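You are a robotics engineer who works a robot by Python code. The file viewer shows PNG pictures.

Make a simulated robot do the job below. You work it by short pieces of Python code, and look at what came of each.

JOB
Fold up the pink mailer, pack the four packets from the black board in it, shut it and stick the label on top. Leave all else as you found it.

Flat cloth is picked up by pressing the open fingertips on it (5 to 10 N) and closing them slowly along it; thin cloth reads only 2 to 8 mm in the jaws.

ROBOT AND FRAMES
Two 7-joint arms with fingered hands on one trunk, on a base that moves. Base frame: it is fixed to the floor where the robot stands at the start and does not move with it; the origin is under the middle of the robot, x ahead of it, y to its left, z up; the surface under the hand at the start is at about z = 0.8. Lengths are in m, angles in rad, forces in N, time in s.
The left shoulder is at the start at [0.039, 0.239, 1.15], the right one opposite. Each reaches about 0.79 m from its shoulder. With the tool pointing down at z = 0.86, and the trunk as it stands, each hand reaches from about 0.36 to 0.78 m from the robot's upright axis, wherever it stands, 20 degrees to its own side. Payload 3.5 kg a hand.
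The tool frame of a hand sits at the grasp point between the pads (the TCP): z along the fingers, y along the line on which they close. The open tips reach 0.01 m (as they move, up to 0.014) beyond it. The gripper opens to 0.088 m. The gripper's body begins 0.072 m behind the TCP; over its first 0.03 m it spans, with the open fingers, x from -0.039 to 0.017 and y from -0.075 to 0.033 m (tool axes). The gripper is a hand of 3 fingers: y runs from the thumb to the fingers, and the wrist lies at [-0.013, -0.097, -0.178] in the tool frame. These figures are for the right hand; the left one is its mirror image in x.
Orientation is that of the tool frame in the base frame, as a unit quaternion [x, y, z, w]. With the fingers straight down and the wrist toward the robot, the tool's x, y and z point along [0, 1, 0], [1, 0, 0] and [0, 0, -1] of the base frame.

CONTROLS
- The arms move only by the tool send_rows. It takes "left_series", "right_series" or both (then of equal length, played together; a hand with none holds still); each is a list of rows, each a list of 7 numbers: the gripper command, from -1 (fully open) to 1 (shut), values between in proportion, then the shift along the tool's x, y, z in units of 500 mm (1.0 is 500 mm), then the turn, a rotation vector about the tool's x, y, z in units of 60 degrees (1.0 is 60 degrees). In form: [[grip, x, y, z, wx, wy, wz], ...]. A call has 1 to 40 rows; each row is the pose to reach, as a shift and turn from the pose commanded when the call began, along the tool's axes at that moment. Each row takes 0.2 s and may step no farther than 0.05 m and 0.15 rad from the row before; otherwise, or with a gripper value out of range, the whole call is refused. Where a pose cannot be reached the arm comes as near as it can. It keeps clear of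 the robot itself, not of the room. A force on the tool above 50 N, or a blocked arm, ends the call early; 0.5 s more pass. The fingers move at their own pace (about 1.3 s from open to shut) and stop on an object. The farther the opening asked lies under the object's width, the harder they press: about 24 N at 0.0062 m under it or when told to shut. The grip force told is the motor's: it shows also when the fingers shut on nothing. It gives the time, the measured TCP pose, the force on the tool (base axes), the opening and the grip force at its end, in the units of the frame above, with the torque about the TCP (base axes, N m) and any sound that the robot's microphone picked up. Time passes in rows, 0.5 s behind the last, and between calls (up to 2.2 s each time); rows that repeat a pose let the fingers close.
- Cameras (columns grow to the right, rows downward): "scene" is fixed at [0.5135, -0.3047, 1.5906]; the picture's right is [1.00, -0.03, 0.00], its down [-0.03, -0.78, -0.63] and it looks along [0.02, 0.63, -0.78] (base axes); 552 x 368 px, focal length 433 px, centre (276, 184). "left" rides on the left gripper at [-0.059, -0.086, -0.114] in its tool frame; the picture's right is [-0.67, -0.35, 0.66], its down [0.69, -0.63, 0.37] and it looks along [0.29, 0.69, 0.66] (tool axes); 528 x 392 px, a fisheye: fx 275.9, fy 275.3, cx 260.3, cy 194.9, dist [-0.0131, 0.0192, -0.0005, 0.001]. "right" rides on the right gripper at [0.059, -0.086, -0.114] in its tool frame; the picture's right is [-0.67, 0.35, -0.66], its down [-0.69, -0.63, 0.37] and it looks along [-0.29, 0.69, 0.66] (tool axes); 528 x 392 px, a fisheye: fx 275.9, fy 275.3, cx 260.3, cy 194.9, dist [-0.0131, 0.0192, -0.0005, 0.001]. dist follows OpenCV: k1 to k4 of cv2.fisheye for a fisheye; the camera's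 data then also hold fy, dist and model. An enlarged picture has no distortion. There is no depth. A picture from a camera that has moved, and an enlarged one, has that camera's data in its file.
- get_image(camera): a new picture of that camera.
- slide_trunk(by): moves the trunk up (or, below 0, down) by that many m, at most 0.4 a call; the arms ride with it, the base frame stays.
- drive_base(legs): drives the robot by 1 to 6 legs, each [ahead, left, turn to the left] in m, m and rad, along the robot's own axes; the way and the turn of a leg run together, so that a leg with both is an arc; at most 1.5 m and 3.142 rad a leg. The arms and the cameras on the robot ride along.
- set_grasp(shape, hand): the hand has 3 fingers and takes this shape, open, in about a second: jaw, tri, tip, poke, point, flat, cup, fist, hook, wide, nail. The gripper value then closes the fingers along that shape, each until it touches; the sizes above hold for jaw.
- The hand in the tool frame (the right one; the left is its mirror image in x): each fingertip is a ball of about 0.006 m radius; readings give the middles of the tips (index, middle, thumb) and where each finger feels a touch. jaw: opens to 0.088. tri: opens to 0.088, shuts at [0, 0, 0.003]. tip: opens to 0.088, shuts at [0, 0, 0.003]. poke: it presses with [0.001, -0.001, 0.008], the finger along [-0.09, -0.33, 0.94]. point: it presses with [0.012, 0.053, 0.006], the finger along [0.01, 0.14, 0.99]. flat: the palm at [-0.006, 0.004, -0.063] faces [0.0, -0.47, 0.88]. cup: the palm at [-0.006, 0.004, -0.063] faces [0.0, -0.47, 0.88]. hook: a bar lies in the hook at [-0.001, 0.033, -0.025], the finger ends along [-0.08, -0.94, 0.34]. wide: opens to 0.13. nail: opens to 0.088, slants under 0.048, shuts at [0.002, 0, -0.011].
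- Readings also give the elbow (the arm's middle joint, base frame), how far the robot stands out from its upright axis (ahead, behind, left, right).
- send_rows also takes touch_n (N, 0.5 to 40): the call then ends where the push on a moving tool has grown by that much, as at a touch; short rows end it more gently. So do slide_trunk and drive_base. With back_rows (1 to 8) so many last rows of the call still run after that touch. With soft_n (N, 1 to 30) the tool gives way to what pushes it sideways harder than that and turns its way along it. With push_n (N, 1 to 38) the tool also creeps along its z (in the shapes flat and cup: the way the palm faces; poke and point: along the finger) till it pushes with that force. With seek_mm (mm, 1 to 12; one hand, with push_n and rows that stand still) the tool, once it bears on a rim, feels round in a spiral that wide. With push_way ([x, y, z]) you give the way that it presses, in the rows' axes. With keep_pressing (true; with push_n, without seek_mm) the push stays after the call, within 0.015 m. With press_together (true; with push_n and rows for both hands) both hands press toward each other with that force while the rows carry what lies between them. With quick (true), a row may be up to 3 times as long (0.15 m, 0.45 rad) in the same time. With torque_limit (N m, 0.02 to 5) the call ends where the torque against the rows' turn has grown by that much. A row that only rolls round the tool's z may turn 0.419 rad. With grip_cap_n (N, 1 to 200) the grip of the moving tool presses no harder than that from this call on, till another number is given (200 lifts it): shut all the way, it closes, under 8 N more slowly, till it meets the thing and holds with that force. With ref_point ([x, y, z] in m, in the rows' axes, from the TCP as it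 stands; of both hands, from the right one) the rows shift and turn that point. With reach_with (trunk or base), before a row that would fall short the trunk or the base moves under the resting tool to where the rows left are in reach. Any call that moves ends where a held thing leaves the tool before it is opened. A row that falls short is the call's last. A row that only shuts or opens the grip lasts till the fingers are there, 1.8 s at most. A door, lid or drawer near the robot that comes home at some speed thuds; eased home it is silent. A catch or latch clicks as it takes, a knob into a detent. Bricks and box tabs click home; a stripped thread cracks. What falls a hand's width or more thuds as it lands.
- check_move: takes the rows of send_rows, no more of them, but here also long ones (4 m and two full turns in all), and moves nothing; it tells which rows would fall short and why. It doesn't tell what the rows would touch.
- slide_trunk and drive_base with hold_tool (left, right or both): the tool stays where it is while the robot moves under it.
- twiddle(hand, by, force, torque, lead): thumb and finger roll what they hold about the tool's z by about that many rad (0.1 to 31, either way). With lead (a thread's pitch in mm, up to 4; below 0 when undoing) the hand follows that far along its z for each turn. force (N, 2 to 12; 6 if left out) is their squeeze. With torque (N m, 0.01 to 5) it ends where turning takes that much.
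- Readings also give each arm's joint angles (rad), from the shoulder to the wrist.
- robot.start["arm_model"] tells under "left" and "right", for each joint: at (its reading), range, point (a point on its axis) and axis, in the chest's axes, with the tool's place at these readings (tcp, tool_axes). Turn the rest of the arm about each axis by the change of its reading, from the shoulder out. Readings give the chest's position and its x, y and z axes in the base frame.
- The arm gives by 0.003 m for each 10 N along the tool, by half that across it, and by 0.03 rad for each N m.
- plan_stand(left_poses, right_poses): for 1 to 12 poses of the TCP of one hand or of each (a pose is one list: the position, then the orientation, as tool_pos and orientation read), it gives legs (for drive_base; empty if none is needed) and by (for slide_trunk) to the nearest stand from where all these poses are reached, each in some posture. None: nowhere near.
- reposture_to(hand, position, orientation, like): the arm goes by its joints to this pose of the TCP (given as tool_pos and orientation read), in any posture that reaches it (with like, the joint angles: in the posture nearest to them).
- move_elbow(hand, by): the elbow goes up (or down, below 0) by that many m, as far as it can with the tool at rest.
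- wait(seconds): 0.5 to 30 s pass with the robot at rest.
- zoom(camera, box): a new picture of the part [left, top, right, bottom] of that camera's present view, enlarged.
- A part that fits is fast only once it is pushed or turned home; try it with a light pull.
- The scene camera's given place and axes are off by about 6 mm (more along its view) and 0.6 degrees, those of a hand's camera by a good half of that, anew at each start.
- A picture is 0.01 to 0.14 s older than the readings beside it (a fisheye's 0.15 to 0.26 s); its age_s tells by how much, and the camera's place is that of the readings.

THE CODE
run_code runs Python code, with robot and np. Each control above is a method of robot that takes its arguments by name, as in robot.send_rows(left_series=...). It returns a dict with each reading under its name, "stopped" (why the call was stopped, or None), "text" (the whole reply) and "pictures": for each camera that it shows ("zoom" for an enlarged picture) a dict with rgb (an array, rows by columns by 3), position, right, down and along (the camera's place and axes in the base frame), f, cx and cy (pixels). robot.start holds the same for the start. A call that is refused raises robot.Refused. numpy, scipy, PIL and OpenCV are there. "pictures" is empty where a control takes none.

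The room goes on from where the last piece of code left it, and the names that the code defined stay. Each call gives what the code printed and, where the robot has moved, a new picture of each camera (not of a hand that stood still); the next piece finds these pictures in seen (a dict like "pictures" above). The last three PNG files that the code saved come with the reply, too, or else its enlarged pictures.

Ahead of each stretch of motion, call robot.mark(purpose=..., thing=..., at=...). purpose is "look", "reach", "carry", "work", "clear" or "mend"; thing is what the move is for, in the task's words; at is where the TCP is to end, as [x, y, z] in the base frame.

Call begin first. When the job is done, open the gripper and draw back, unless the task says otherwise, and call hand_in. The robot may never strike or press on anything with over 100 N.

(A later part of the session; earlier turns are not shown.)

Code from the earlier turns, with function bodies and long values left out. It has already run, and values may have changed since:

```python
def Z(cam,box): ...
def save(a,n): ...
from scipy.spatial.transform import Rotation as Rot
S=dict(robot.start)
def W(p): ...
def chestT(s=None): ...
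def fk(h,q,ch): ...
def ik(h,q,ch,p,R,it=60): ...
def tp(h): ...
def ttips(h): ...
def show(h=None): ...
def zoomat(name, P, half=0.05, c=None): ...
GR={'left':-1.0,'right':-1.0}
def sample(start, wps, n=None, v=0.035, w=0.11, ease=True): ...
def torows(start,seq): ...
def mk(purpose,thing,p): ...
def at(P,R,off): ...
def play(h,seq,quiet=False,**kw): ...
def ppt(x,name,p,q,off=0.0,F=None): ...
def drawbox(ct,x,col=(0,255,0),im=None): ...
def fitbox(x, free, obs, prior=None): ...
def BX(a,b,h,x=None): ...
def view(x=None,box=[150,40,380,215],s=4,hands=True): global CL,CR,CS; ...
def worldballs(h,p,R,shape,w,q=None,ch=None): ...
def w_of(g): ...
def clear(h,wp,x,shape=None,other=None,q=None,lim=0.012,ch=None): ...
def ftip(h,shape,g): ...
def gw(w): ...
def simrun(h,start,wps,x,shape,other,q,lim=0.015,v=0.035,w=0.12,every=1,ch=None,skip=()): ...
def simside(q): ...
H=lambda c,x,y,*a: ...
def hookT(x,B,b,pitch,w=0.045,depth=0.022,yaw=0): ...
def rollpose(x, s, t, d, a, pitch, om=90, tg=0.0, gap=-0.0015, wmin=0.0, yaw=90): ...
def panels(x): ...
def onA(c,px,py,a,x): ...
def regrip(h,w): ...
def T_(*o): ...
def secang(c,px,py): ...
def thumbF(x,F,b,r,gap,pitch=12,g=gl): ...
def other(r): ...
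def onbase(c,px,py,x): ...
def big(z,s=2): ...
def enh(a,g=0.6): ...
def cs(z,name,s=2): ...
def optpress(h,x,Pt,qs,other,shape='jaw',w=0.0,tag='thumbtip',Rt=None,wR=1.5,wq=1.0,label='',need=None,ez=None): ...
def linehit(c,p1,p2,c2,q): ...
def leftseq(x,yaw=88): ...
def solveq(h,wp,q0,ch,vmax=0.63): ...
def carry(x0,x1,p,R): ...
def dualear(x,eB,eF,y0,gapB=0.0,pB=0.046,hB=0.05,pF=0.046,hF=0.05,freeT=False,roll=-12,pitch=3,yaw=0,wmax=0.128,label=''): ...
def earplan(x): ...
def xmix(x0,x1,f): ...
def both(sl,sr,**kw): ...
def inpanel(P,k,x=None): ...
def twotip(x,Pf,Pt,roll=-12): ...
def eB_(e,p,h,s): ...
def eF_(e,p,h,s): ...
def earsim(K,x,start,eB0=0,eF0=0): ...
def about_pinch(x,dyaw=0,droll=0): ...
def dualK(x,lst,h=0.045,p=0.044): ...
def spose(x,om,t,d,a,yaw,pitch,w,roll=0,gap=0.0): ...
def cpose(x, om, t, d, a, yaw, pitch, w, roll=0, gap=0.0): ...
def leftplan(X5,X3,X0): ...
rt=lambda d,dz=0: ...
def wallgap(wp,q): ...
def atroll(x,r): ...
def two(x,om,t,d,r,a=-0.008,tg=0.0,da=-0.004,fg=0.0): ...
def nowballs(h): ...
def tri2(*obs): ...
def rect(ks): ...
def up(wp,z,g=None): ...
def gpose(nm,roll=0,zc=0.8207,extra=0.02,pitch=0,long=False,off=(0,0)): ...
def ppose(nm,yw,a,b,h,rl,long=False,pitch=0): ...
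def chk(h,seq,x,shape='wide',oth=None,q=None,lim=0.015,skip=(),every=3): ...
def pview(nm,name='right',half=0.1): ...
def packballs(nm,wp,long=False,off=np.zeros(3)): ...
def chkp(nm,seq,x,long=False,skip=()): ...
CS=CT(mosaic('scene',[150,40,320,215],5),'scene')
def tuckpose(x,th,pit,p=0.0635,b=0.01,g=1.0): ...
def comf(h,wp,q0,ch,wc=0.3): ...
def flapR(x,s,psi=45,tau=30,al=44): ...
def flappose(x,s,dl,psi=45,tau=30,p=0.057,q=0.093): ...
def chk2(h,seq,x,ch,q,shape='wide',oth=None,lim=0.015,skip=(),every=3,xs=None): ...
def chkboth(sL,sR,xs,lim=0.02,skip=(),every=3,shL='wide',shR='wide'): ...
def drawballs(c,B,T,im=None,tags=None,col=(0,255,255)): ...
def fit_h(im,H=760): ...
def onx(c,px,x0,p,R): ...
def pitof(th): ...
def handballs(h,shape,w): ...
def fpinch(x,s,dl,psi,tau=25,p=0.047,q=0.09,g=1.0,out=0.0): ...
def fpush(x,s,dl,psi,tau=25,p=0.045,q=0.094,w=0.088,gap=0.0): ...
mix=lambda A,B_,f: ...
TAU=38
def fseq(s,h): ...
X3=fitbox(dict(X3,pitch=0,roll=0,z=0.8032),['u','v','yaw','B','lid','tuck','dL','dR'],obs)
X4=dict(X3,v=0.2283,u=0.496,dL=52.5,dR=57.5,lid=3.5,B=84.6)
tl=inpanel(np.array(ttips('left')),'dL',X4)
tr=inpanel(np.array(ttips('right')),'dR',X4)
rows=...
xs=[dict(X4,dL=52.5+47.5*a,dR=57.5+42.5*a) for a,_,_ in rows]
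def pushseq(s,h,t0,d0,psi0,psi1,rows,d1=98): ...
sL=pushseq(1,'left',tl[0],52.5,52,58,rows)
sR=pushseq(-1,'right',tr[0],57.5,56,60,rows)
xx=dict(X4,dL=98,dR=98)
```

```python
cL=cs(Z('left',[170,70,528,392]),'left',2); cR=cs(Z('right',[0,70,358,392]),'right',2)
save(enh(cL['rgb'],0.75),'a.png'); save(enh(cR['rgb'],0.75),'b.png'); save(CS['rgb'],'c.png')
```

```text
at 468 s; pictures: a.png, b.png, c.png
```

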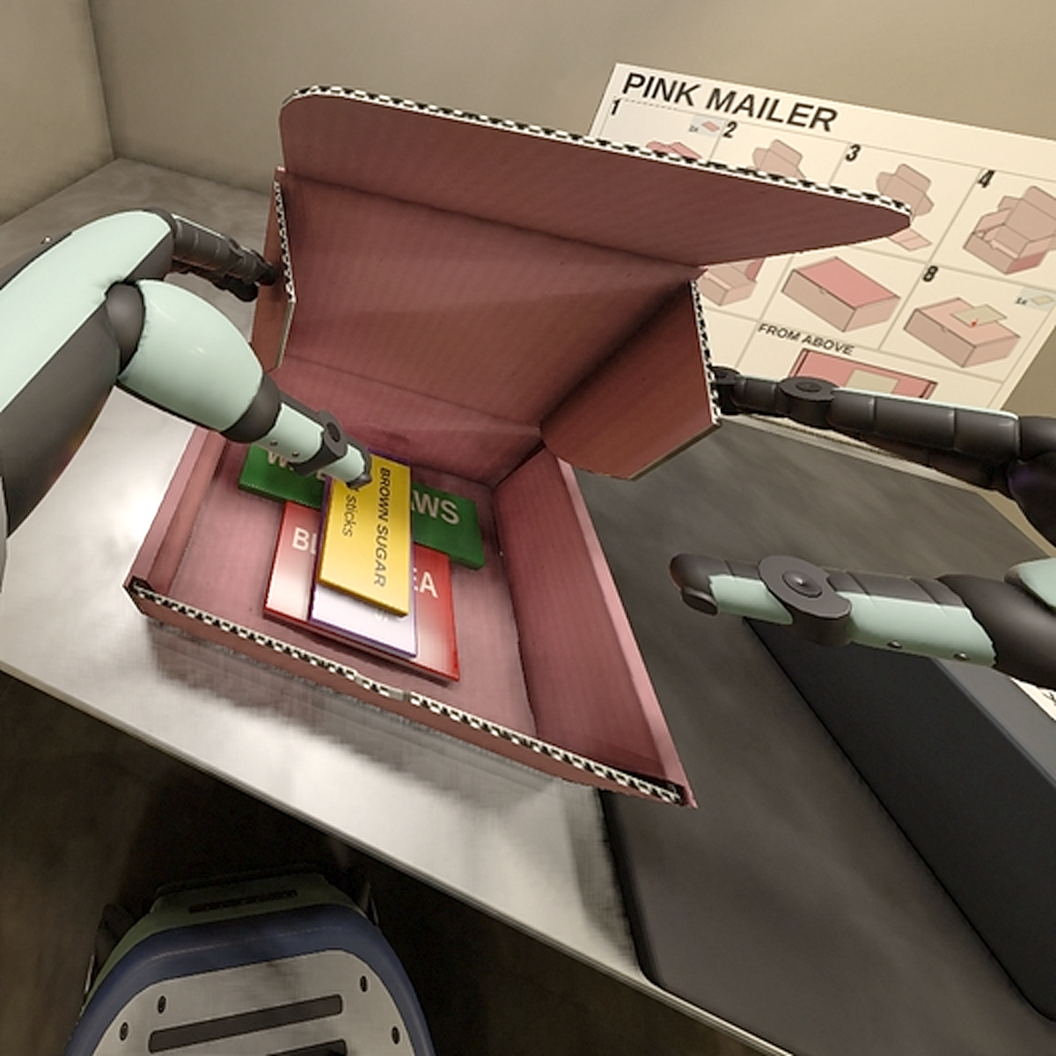

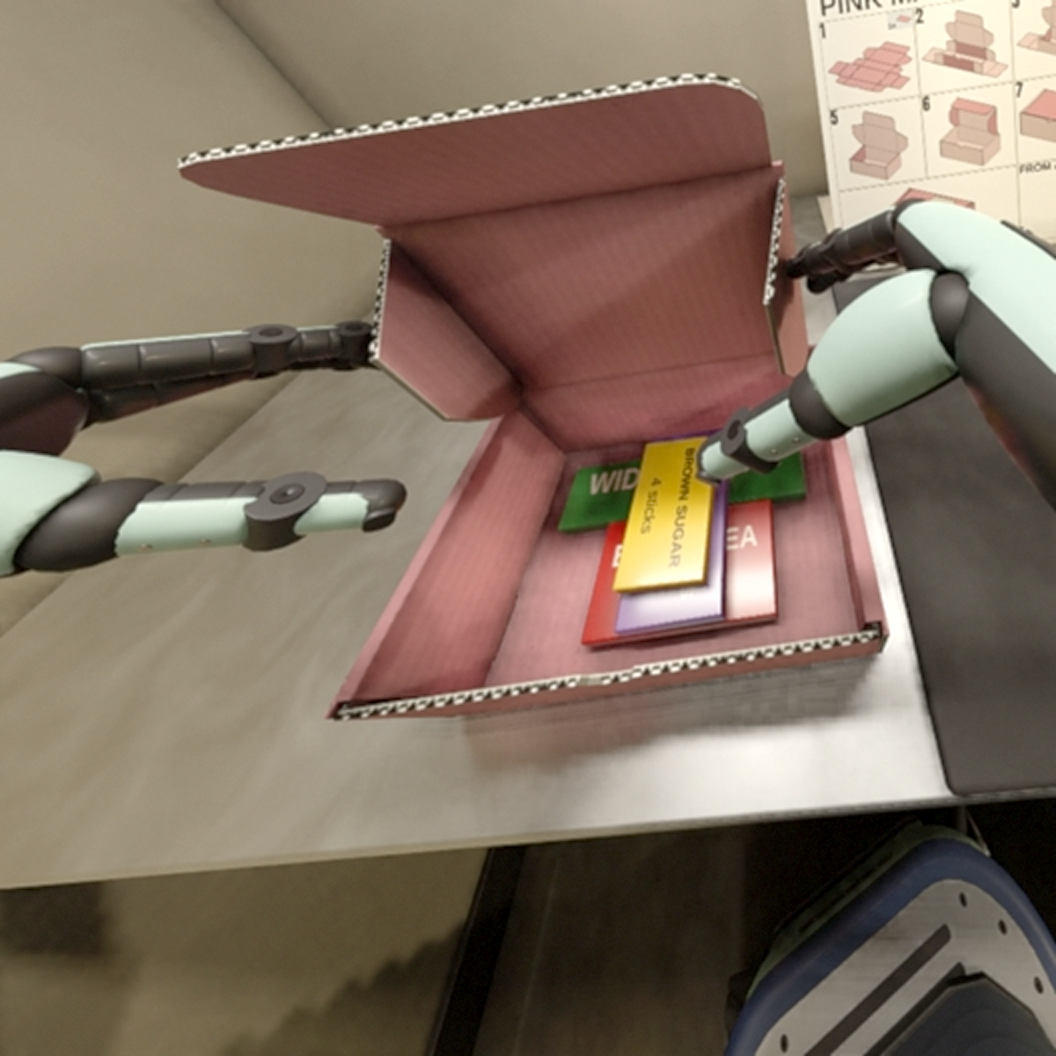

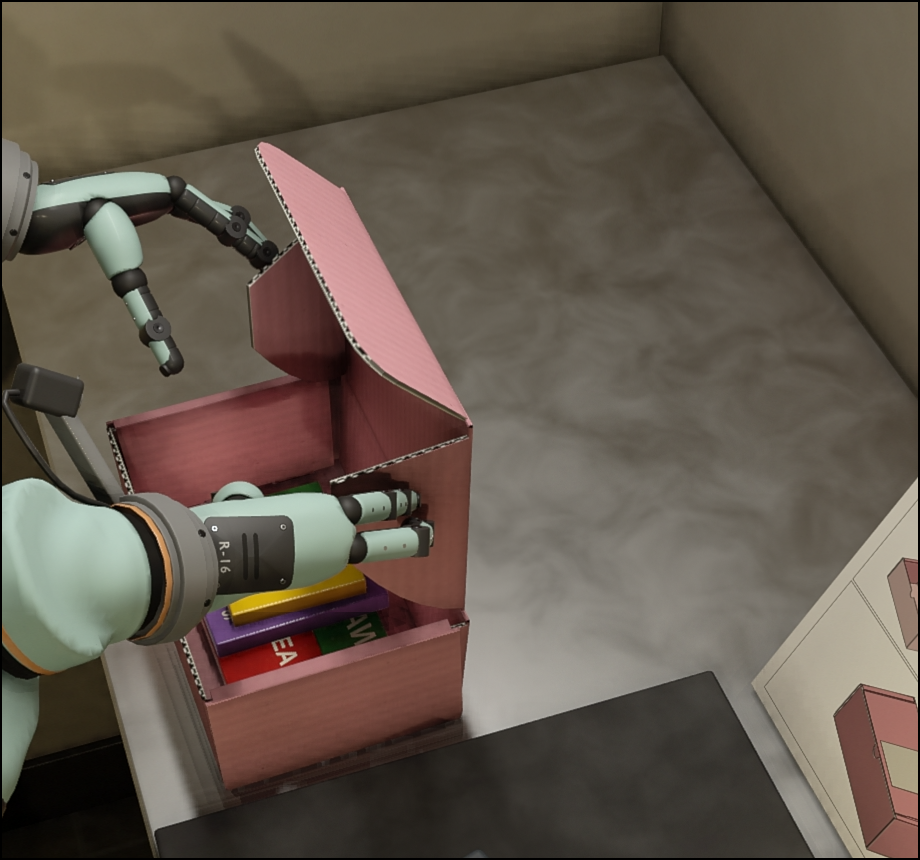

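```python
obs=[(cL,137,590,'F',0.0763,0.11),(cL,682,795,'F',0.0763,-0.11),(cL,493,487,'base',0.0698,-0.1035),(cL,541,428,'lid',0,-0.101),(cL,703,268,'lid',0.1345,-0.103),(cL,714,423,'dR',0.069,0.103),(cL,632,476,'dR',0.069,0.059),(cL,297,303,'dL',0.069,0.103),(cL,282,370,'dL',0.069,0.059),(cL,278,172,'lid',0.1345,0.103),
(cR,878,632,'F',0.0763,-0.11),(cR,340,710,'F',0.0763,0.11),(cR,378,228,'lid',0.1345,0.103),(cR,779,166,'lid',0.1345,-0.103),(cR,522,388,'lid',0,0.101),(cR,565,453,'base',0.0698,0.1035),(cR,763,304,'dR',0.069,0.103),(cR,781,373,'dR',0.069,0.059),(cR,378,360,'dL',0.069,0.103),(cR,448,418,'dL',0.069,0.059),
(CS,111,428,'F',0.0763,0.11),(CS,209,698,'F',0.0763,-0.11),(CS,466,436,'dR',0,0.127),(CS,332,481,'dR',0.069,0.103),(CS,251,287,'dL',0.069,0.103),(CS,254,347,'dL',0.069,0.059),(CS,256,152,'tuck',0.069,0.085),(CS,355,352,'tuck',0.069,-0.085),(CS,222,788,'base',-0.0705,-0.1163,-0.003),(CS,462,716,'base',0.0705,-0.1163,-0.003)]
X5=fitbox(dict(X4,dL=110,dR=105,yaw=1),['u','v','yaw','B','lid','tuck','dL','dR','pitch','roll','z'],obs,prior={'z':(0.8032,0.005)})
print(inpanel(np.array(ttips('left')),'dL',X5),inpanel(np.array(ttips('right')),'dR',X5))
save(np.hstack([fit_h(drawbox(cL,X5),780),fit_h(drawbox(cR,X5),780)]),'a.png'); save(drawbox(CS,X5),'b.png')
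```

```text
{'u': 0.4924, 'v': 0.2355, 'z': 0.8038, 'yaw': 1.7, 'F': 90.5, 'pitch': 0.6, 'roll': -0.2, 'B': 84.1, 'lid': 3.5, 'eBR': 90, 'eFR': 90, 'oR': 90, 'tR': 180, 'tuck': 49.2, 't1R': 76, 'oL': 90, 'eBL': 90, 'eFL': 90, 'tL': 180, 't1L': 78, 'dL': 114.9, 'dR': 103.5} res mm [1.  2.7 2.9 1.1 1.9 1.2 2.  0.7 0.6 1.3 3.1 1.1 1.8 2.1 2.2 4.9 0.7 1.6 1.1 1.2 1.8 0.7 3.4 0.7 1.  1.1 1.8 1.1 4.5 2.9]
[[ 0.0388  0.0964 -0.0084]
 [ 0.0404  0.0854 -0.0157]
 [ 0.132   0.0892  0.0056]] [[ 0.0343  0.091  -0.0069]
 [ 0.033   0.0813 -0.0173]
 [ 0.1244  0.0835  0.0084]]
at 468 s; pictures: a.png, b.png
```

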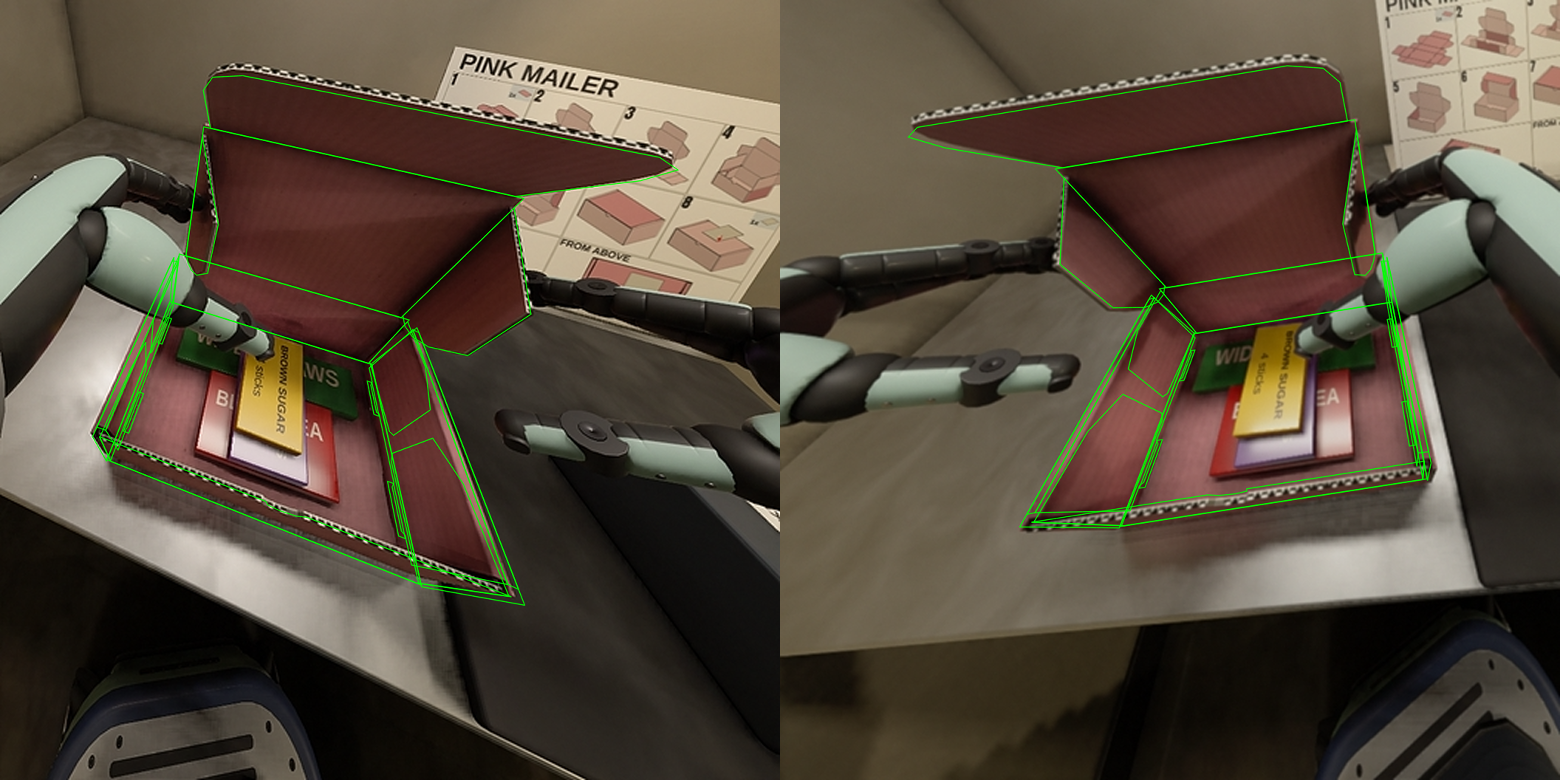

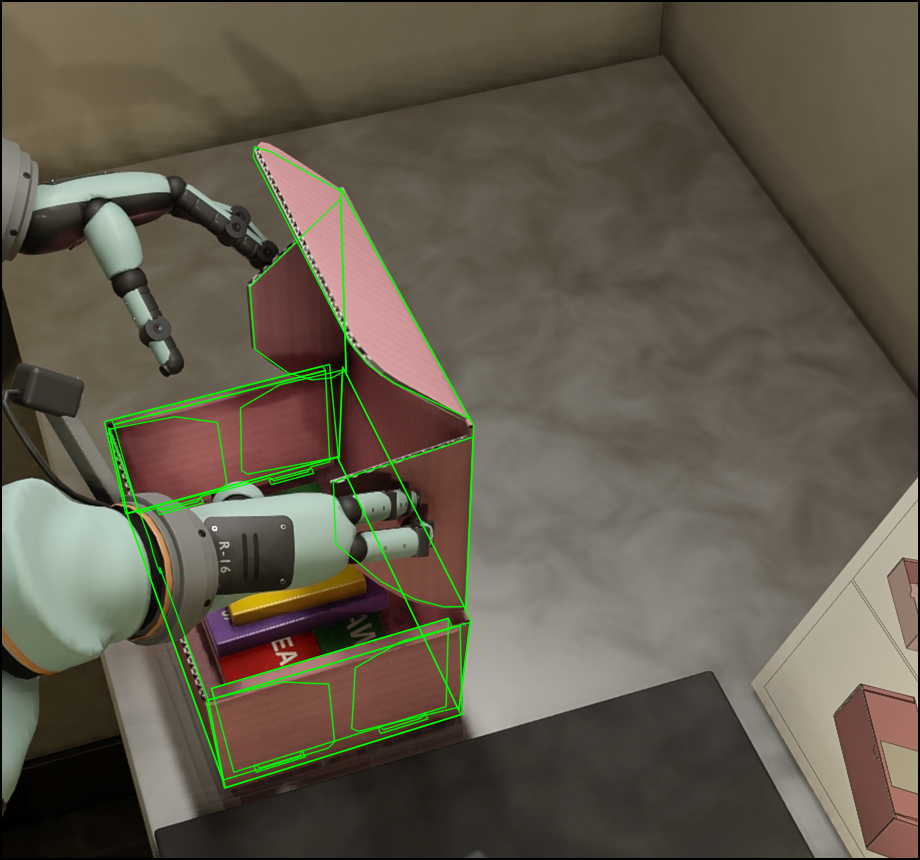

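```python
X5=dict(X5,pitch=0,roll=0,z=0.8032,B=84.5,lid=3.5)
def lidseq(x0,states,bias):
    out={}
    for h,k in (('left','dL'),('right','dR')):
        p,R=tp(h); t=np.array(ttips(h))[0]; pq=inpanel(t,k,x0)[0]; t0=ppt(x0,k,*pq)
        out[h]=[(p+ppt(x_,k,*pq)-t0-[0,0,b_],R,GR[h]) for x_,b_ in zip(states,bias)]
    return out['left'],out['right']
st=[(85.5,5),(87,8),(88.5,12.5),(89,18),(89,24),(89,30),(89,36),(89,42),(89,47),(89,50.5),(89,52)]
xs=[dict(X5,B=b_,lid=l_) for b_,l_ in st]
sL,sR=lidseq(X5,xs,[0.001,0.0015]+[0.002]*9)
chkboth(sL,sR,xs,skip=('dL','dR'),every=5,lim=0.014)
print(robot.check_move(left_series=torows(tp('left'),sL),right_series=torows(tp('right'),sR))['text'])
```

```text
0 L 0.0 [ 0.2  0.2 -0.4  1.8  0.5 -0.9  1.4] [0.04 0.41 1.02] [] R 0.0 [-0.   0.2 -0.5  2.  -0.1 -1.1  2. ] []
5 L 0.0 [ 0.   0.3 -0.5  1.9  0.5 -0.8  1.4] [-0.01  0.41  1.01] [] R 0.0 [-0.2  0.2 -0.6  2.  -0.3 -1.   2.1] []
9 L 0.0 [-0.   0.3 -0.5  1.8  0.4 -0.7  1.3] [-0.03  0.41  1.01] [(11, 'thumb', 'tuck'), (14, 'middletip', 'sL')] R 0.0 [-0.2  0.2 -0.6  2.  -0.4 -0.9  2.2] [(12, 'middletip', 'sR')]
10 L 0.0 [-0.   0.3 -0.5  1.8  0.4 -0.7  1.3] [-0.03  0.41  1.01] [(10, 'thumb', 'tuck'), (11, 'middletip', 'sL'), (13, 'middletip', 'iL')] R 0.0 [-0.2  0.2 -0.6  2.  -0.4 -0.9  2.2] [(10, 'middletip', 'sR'), (13, 'middletip', 'iR')]
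every row is in reach
left fingertips at the last pose, as now bent (base frame): [[0.339, 0.452, 0.91], [0.333, 0.46, 0.9], [0.282, 0.381, 0.908]]
right fingertips at the last pose, as now bent (base frame): [[0.411, 0.275, 0.913], [0.413, 0.266, 0.903], [0.32, 0.281, 0.911]]
at 468 s; pictures: scene
```

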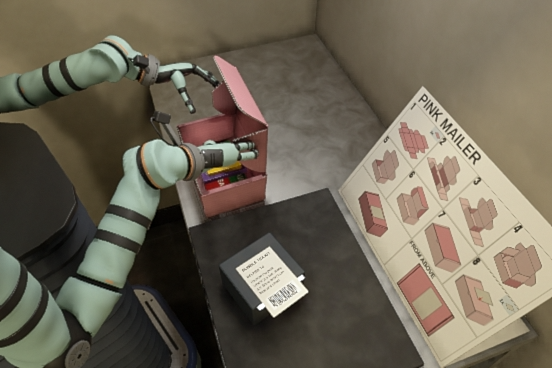

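```python
mk('work','mailer lid',sL[-1][0])
r=both(sL[:5],sR[:5])
view(xs[4],box=[150,20,380,235])
```

```text
left p [0.4481 0.3056 0.9521] y [ 0.804  0.595 -0.007] z [ 0.466 -0.636 -0.615] F [-0.3 -0.1  0.1] w 0.0806 gf 0.0 elb [0.003 0.411 1.012] q [ 0.07  0.25 -0.44  1.88  0.47 -0.88  1.39]
right p [0.458  0.1491 0.9498] y [ 0.914 -0.405  0.002] z [ 0.322  0.722 -0.612] F [ 0.8 -0.8  0.1] w 0.0801 gf 0.1 elb [ 0.133 -0.171  1.011] q [-0.16  0.21 -0.56  2.07 -0.2  -1.06  2.07]
t 469.8 stopped None chest z 1.3058
[] [[-0.0068, 0.0471, 0.006], None, None] [[0.0078, 0.044, 0.0066], None, None]
at 470 s; pictures: scene, right, left, a.png, b.png
```

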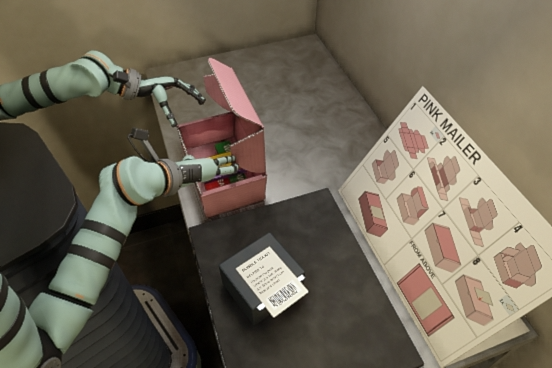

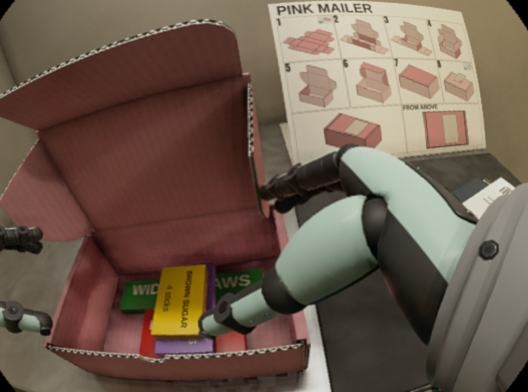

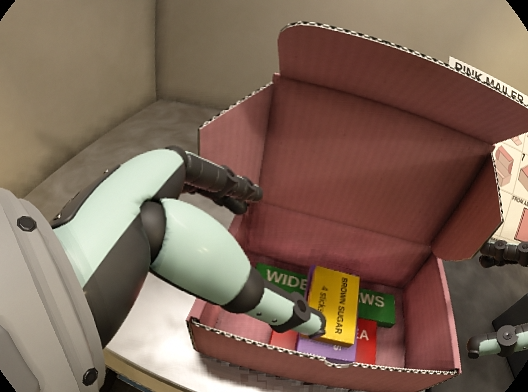

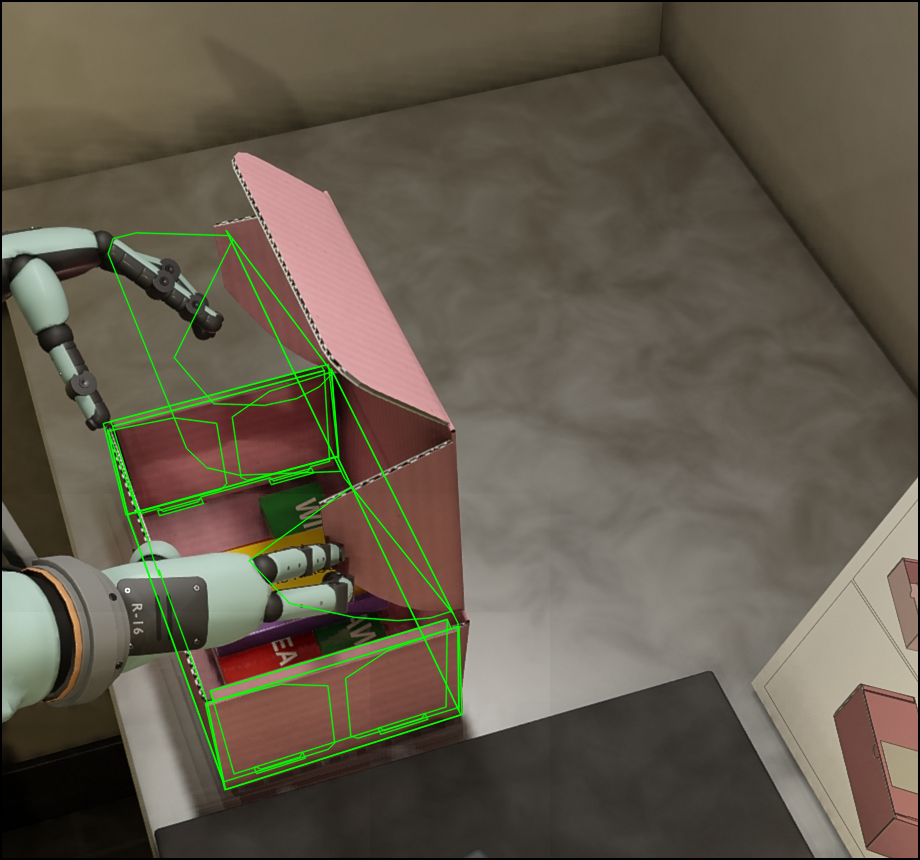

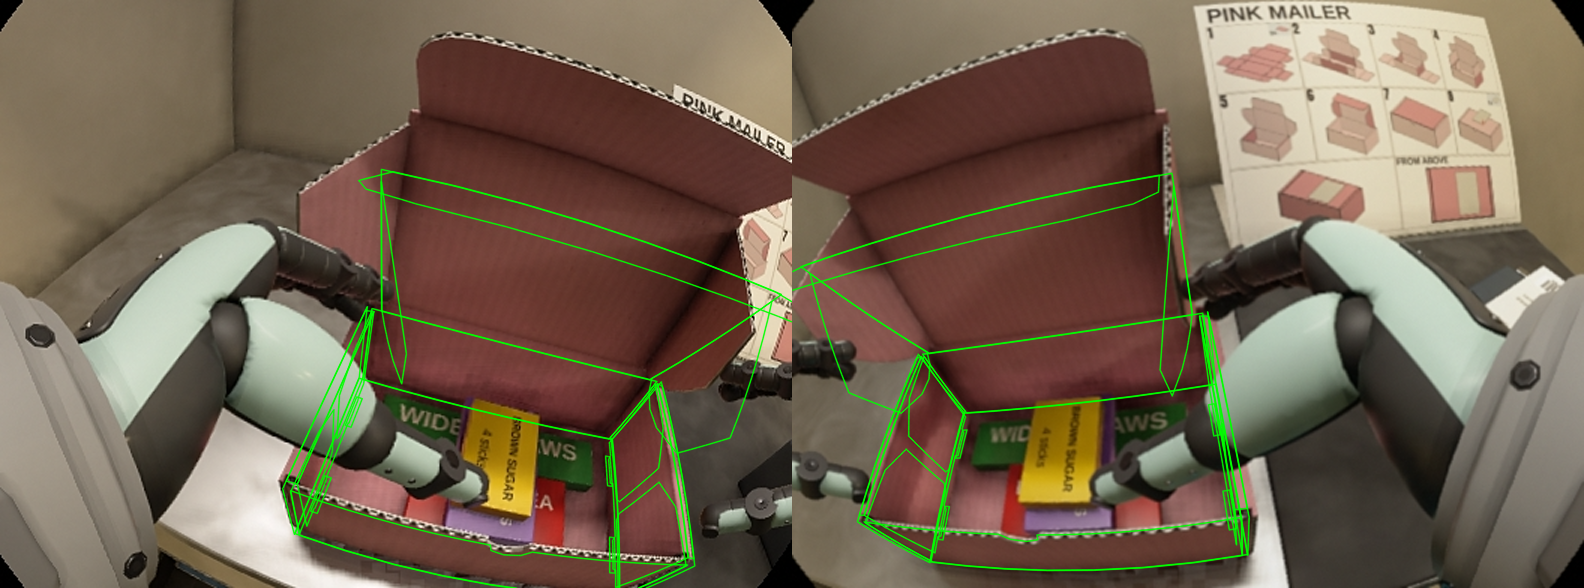

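```python
cL=cs(Z('left',[170,10,528,392]),'left',2); cR=cs(Z('right',[0,10,358,392]),'right',2)
save(enh(cL['rgb'],0.75),'a.png'); save(enh(cR['rgb'],0.75),'b.png'); save(CS['rgb'],'c.png')
```

```text
at 470 s; pictures: a.png, b.png, c.png
```

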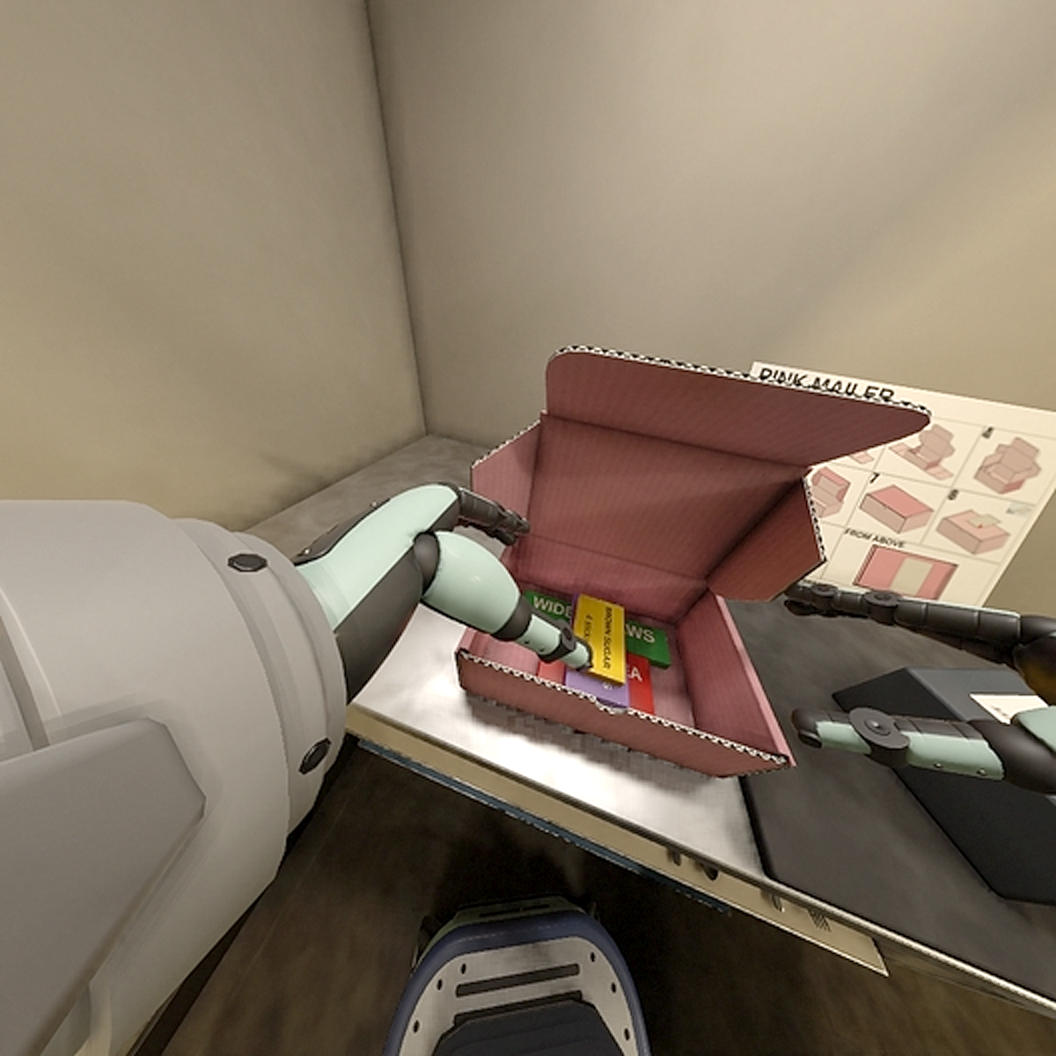

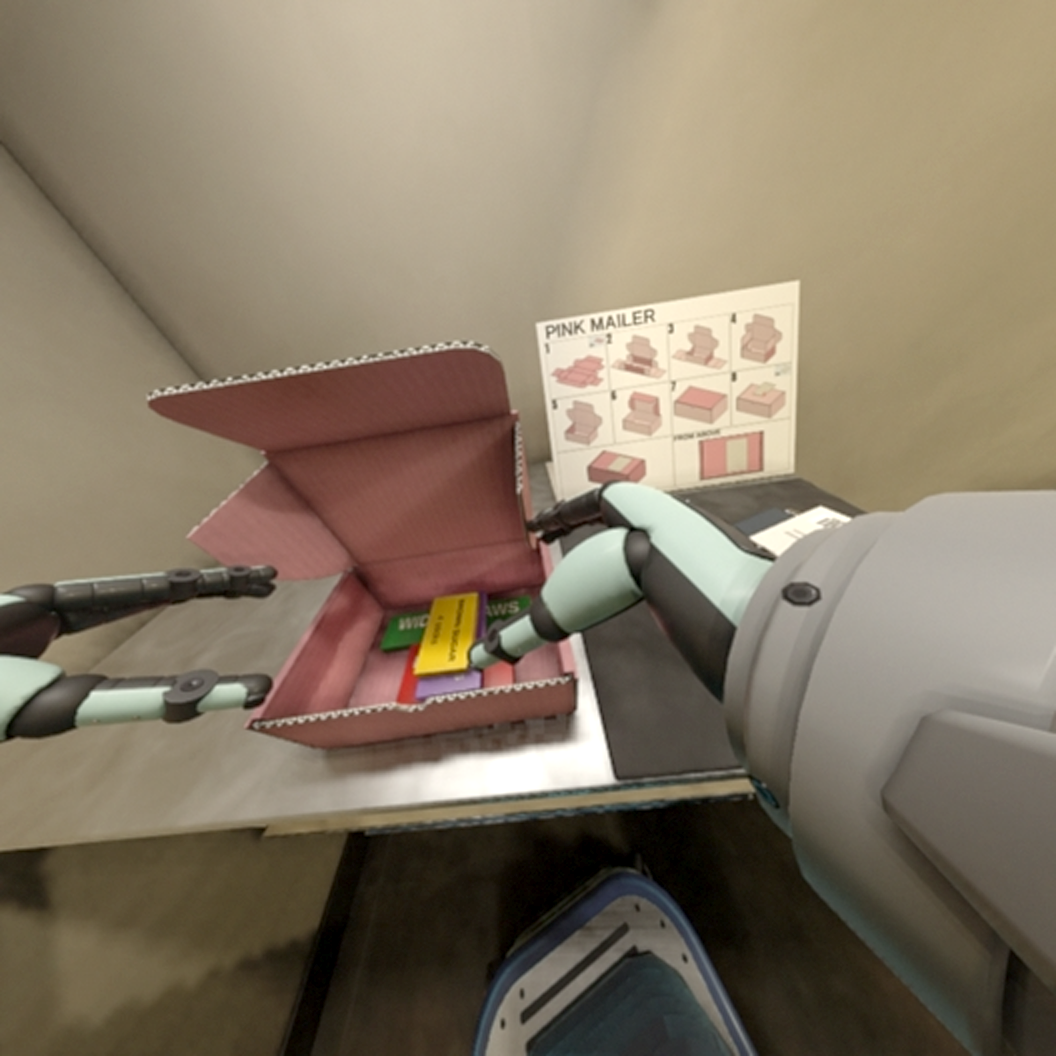

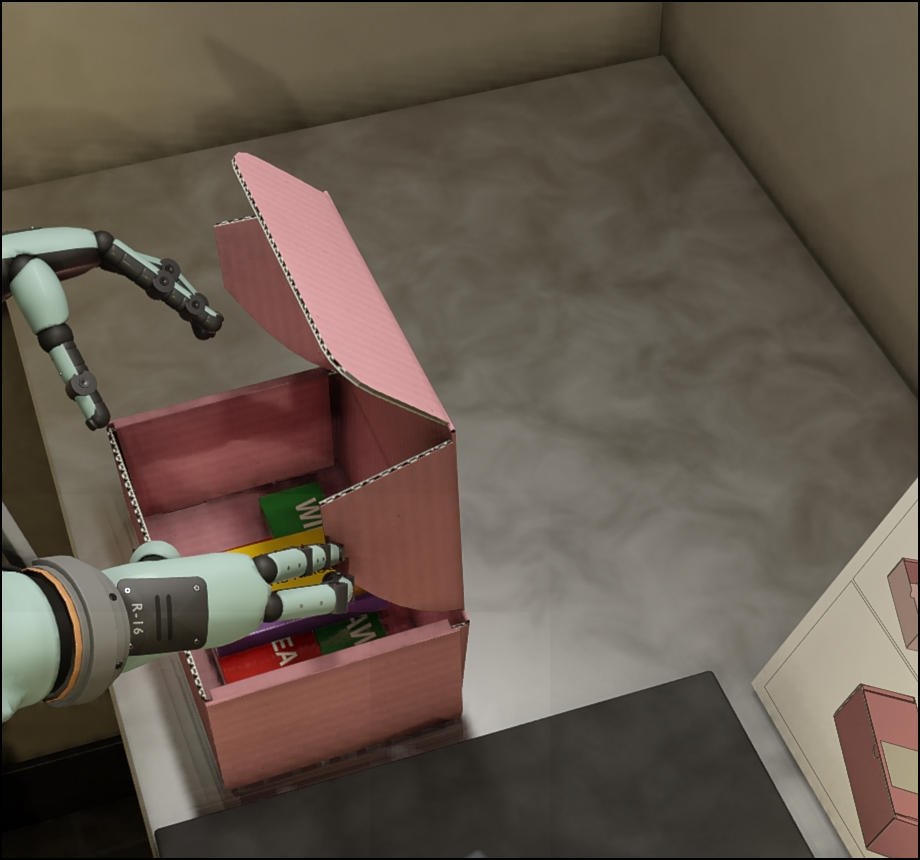

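```python
obs=[(cL,461,653,'F',0.0763,0.11),(cL,786,759,'F',0.0763,-0.11),(cL,809,467,'lid',0.1345,-0.103),(cL,822,560,'dR',0.069,0.103),(cL,473,468,'dL',0.069,0.103),(cL,541,415,'lid',0.1345,0.103),
(cR,571,677,'F',0.0763,-0.11),(cR,254,724,'F',0.0763,0.11),(cR,260,450,'lid',0.1345,0.103),(cR,516,414,'lid',0.1345,-0.103),(cR,190,538,'dL',0.069,0.103),(cR,518,494,'dR',0.069,0.103),
(CS,111,428,'F',0.0763,0.11),(CS,209,698,'F',0.0763,-0.11),(CS,450,440,'dR',0,0.127),(CS,321,503,'dR',0.069,0.103),(CS,215,227,'dL',0.069,0.103),(CS,224,287,'dL',0.069,0.059),(CS,233,162,'tuck',0.069,0.085),(CS,332,362,'tuck',0.069,-0.085)]
X6=fitbox(dict(X5,dL=55,dR=95,lid=7),['u','v','yaw','B','lid','tuck','dL','dR'],obs,prior={'B':(84.5,1)})
print(inpanel(np.array(ttips('right')),'dR',X6))
c1=cs(zoomat('left',ppt(X6,'dR',0.012,0.003),0.03),'left',1.5); c2=cs(zoomat('right',ppt(X6,'dL',0.012,0.003),0.03),'right',1.5); c3=cs(zoomat('scene',ppt(X6,'dR',0.012,0.003),0.03),'scene',2)
save(np.hstack([enh(c1['rgb'],0.6),enh(c2['rgb'],0.6)]),'a.png'); save(drawbox(c3,X6,im=enh(c3['rgb'],0.7)),'b.png')
```

```text
{'u': 0.4947, 'v': 0.2363, 'z': 0.8032, 'yaw': 1.4, 'F': 90.5, 'pitch': 0, 'roll': 0, 'B': 84.7, 'lid': 6.0, 'eBR': 90, 'eFR': 90, 'oR': 90, 'tR': 180, 'tuck': 50.0, 't1R': 76, 'oL': 90, 'eBL': 90, 'eFL': 90, 'tL': 180, 't1L': 78, 'dL': 60.1, 'dR': 96.4} res mm [1.6 3.4 4.3 2.6 1.6 1.1 4.  1.2 3.1 2.  2.  2.1 0.9 0.1 3.8 1.2 0.9 0.6 0.4 1.6]
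[[ 0.0721  0.0722 -0.0042]
 [ 0.0726  0.0626 -0.0148]
 [ 0.1603  0.0699  0.021 ]]
at 470 s; pictures: a.png, b.png
```

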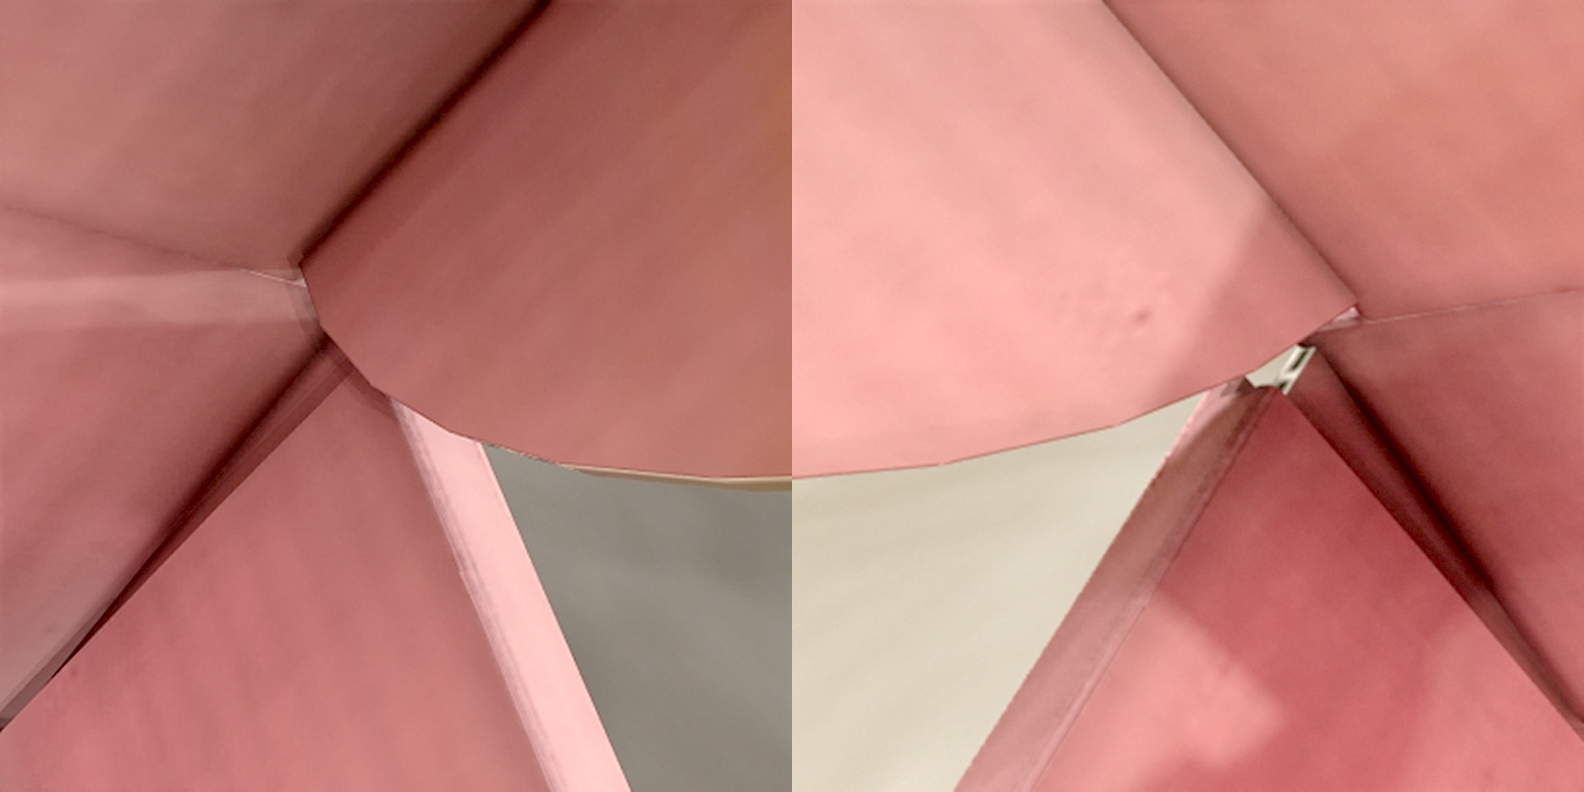

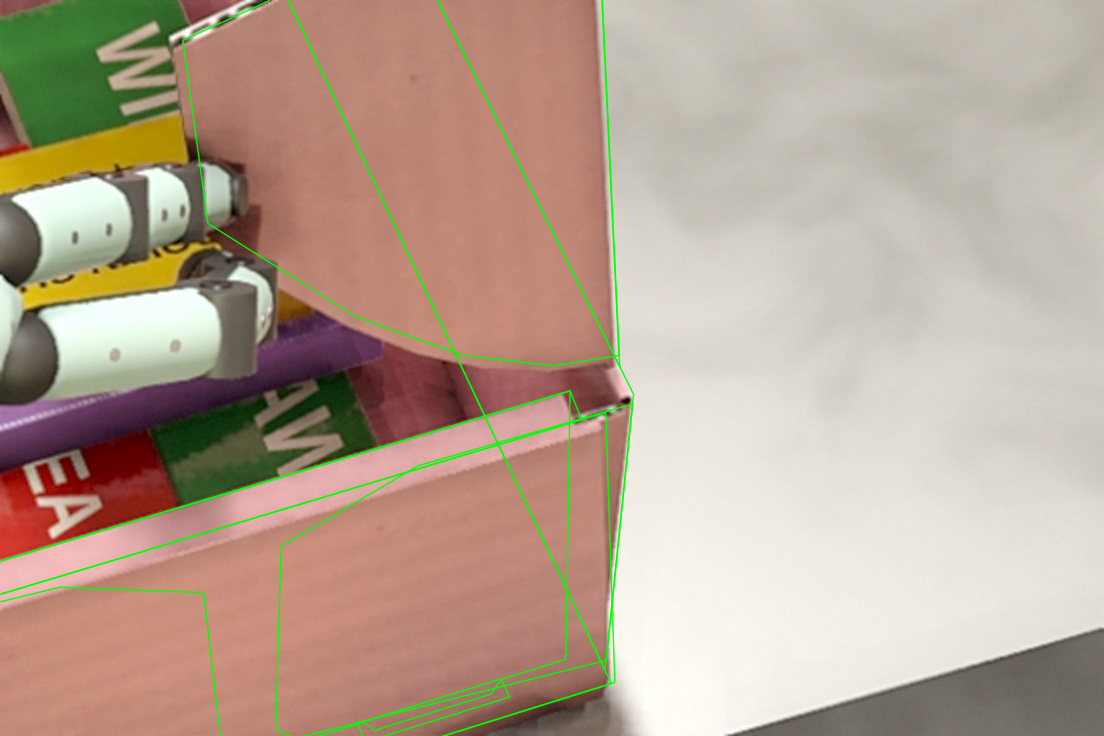

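```python
X7=dict(X6,u=0.4936,v=0.236,yaw=1.5,lid=5.5,B=84.6,tuck=49,dL=60,dR=96)
def lidrot(x,deg): 
    eb=BX(0,1,0,x)-BX(0,0,0,x); return Rot.from_rotvec(-eb*np.radians(deg)).as_matrix()
def lpinch(x,psi,tau,g=1.0,back=0.0,p=0.041,q=0.101):
    R=flapR(x,1,psi,tau,0); return (at(ppt(x,'dL',p,q,-0.001),R,[0,0,0.003+back]),R,g)
def rpush(x,dl,p,q,gap=-0.001,psi=63): return fpush(x,-1,dl,psi,tau=TAU,p=p,q=q,w=0.08,gap=gap)
pl=lpinch(X7,22,42,gw(0.035)); pre=lpinch(X7,22,42,gw(0.04),back=0.035)
p,R=tp('left')
sL=sample((p,R,GR['left']),[(np.array([0.45,0.335,0.98]),mix(R,pl[1],0.5),gw(0.06)),(np.array([0.48,0.368,1.005]),mix(R,pl[1],0.9),gw(0.04)),pre,pl],v=0.025,w=0.12); n=len(sL); print(n)
rr=[(93,0.069,0.074),(88,0.065,0.078),(82,0.060,0.083),(76,0.055,0.088),(71,0.050,0.093),(67,0.046,0.096),(66,0.045,0.097)]
sR=[rpush(X7,*a) for a in rr]; sR+=[sR[-1]]*(n-len(sR)); xs=[dict(X7,dR=a[0]) for a in rr]; xs+=[xs[-1]]*(n-len(xs))
print(np.round(sR[0][0]-tp('right')[0],4),Rot.from_matrix(sR[0][1]@tp('right')[1].T).magnitude())
chkboth(sL,sR,xs,skip=('dR',),every=3,lim=0.014)
print('--- fold and lid')
qL=np.array(S['left_joint angles']); qR=np.array(S['right_joint angles']); ch=chestT()
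for a,b in zip(sL,sR): qL,_=ik('left',qL,ch,a[0],a[1]); qR,_=ik('right',qR,ch,b[0],b[1])
for dl,B_,ld,psi,tau in ((78,84.6,5.5,19,42),(96,84.6,5.5,16,42),(96,89,20,16,30),(96,89,36,16,18),(96,89,53,16,6)):
    xx=dict(X7,lid=ld,B=B_,dL=dl,dR=dl); a=lpinch(xx,psi,tau); b=rpush(xx,dl+2,0.042,0.097)
    qR,eR,oR=clear('right',b,xx,'wide',None,qR,0.015,ch); ot=worldballs('right',b[0],b[1],'wide',w_of(b[2]),qR,ch); qL,eL,oL=clear('left',a,xx,'wide',ot,qL,0.02,ch)
    fl=lambda o:[c for c in o if c[2] not in('dL','dR')][:4]
    print(dl,ld,round(eL,3),np.round(qL,1),np.round(fk('left',qL,ch)[2][3],2),fl(oL),'\n    R',np.round(qR,1),fl(oR), 'comf',np.round(comf('left',a,qL,ch)[0],1))
```

```text
8
[ 0.0036 -0.0038  0.0016] 0.028093475301159986
0 L 0.0 [ 0.   0.2 -0.4  1.9  0.4 -0.9  1.4] [-0.    0.4   1.01] [] R 0.0 [-0.2  0.2 -0.5  2.1 -0.2 -1.1  2.1] []
3 L 0.0 [ 0.  -0.  -0.3  2.   0.1 -1.2  1.6] [0.02 0.33 1.01] [] R 0.0 [-0.1  0.2 -0.5  2.1 -0.1 -1.1  2. ] []
6 L 0.0 [ 0.2 -0.2 -0.2  1.7 -0.2 -1.2  1.8] [0.08 0.3  1.02] [] R 0.0 [-0.1  0.2 -0.5  2.1 -0.  -1.1  2. ] []
7 L 0.0 [ 0.2 -0.2 -0.2  1.7 -0.2 -1.1  1.8] [0.09 0.31 1.02] [] R 0.0 [-0.1  0.2 -0.5  2.1 -0.  -1.1  2. ] []
--- fold and lid
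78 5.5 0.0 [ 0.2 -0.2 -0.2  1.7 -0.3 -1.2  1.9] [0.08 0.29 1.03] [] 
    R [-0.1  0.2 -0.5  2.1 -0.1 -1.1  2. ] [] comf [ 0.4  0.2 -0.7  1.7  0.  -1.5  2.5]
96 5.5 0.0 [ 0.2 -0.3 -0.3  1.7 -0.4 -1.2  1.9] [0.08 0.27 1.03] [] 
    R [-0.1  0.2 -0.5  2.1 -0.1 -1.2  2. ] [] comf [ 0.4  0.2 -0.7  1.7  0.  -1.6  2.6]
96 20 0.0 [-0.  -0.2 -0.3  1.7 -0.6 -0.9  2.1] [0.02 0.28 1.01] [] 
    R [-0.2  0.2 -0.6  2.1 -0.2 -1.1  2.1] [] comf [ 0.2  0.2 -0.7  1.7 -0.4 -1.2  2.6]
96 36 0.0 [-0.1 -0.2 -0.3  1.6 -1.  -0.5  2.4] [-0.01  0.27  1.01] [] 
    R [-0.2  0.2 -0.6  2.  -0.3 -1.   2.1] [] comf [ 0.   0.1 -0.6  1.7 -0.9 -0.8  2.8]
96 53 0.071 [-0.2 -0.1 -0.3  1.5 -1.4 -0.3  3. ] [-0.04  0.28  1.01] [(8, 'middle', 'sL'), (9, 'middletip', 'sL'), (11, 'middle', 'iL'), (11, 'middle', 'oL')] 
    R [-0.3  0.2 -0.6  2.  -0.5 -0.9  2.2] [(4, 'middletip', 'sR'), (7, 'middletip', 'iR'), (8, 'middletip', 'oR'), (10, 'middle', 'sR')] comf [-0.2 -0.2 -0.2  1.6 -1.6 -0.2  3. ]
at 470 s; pictures: none, as the robot has not moved
```

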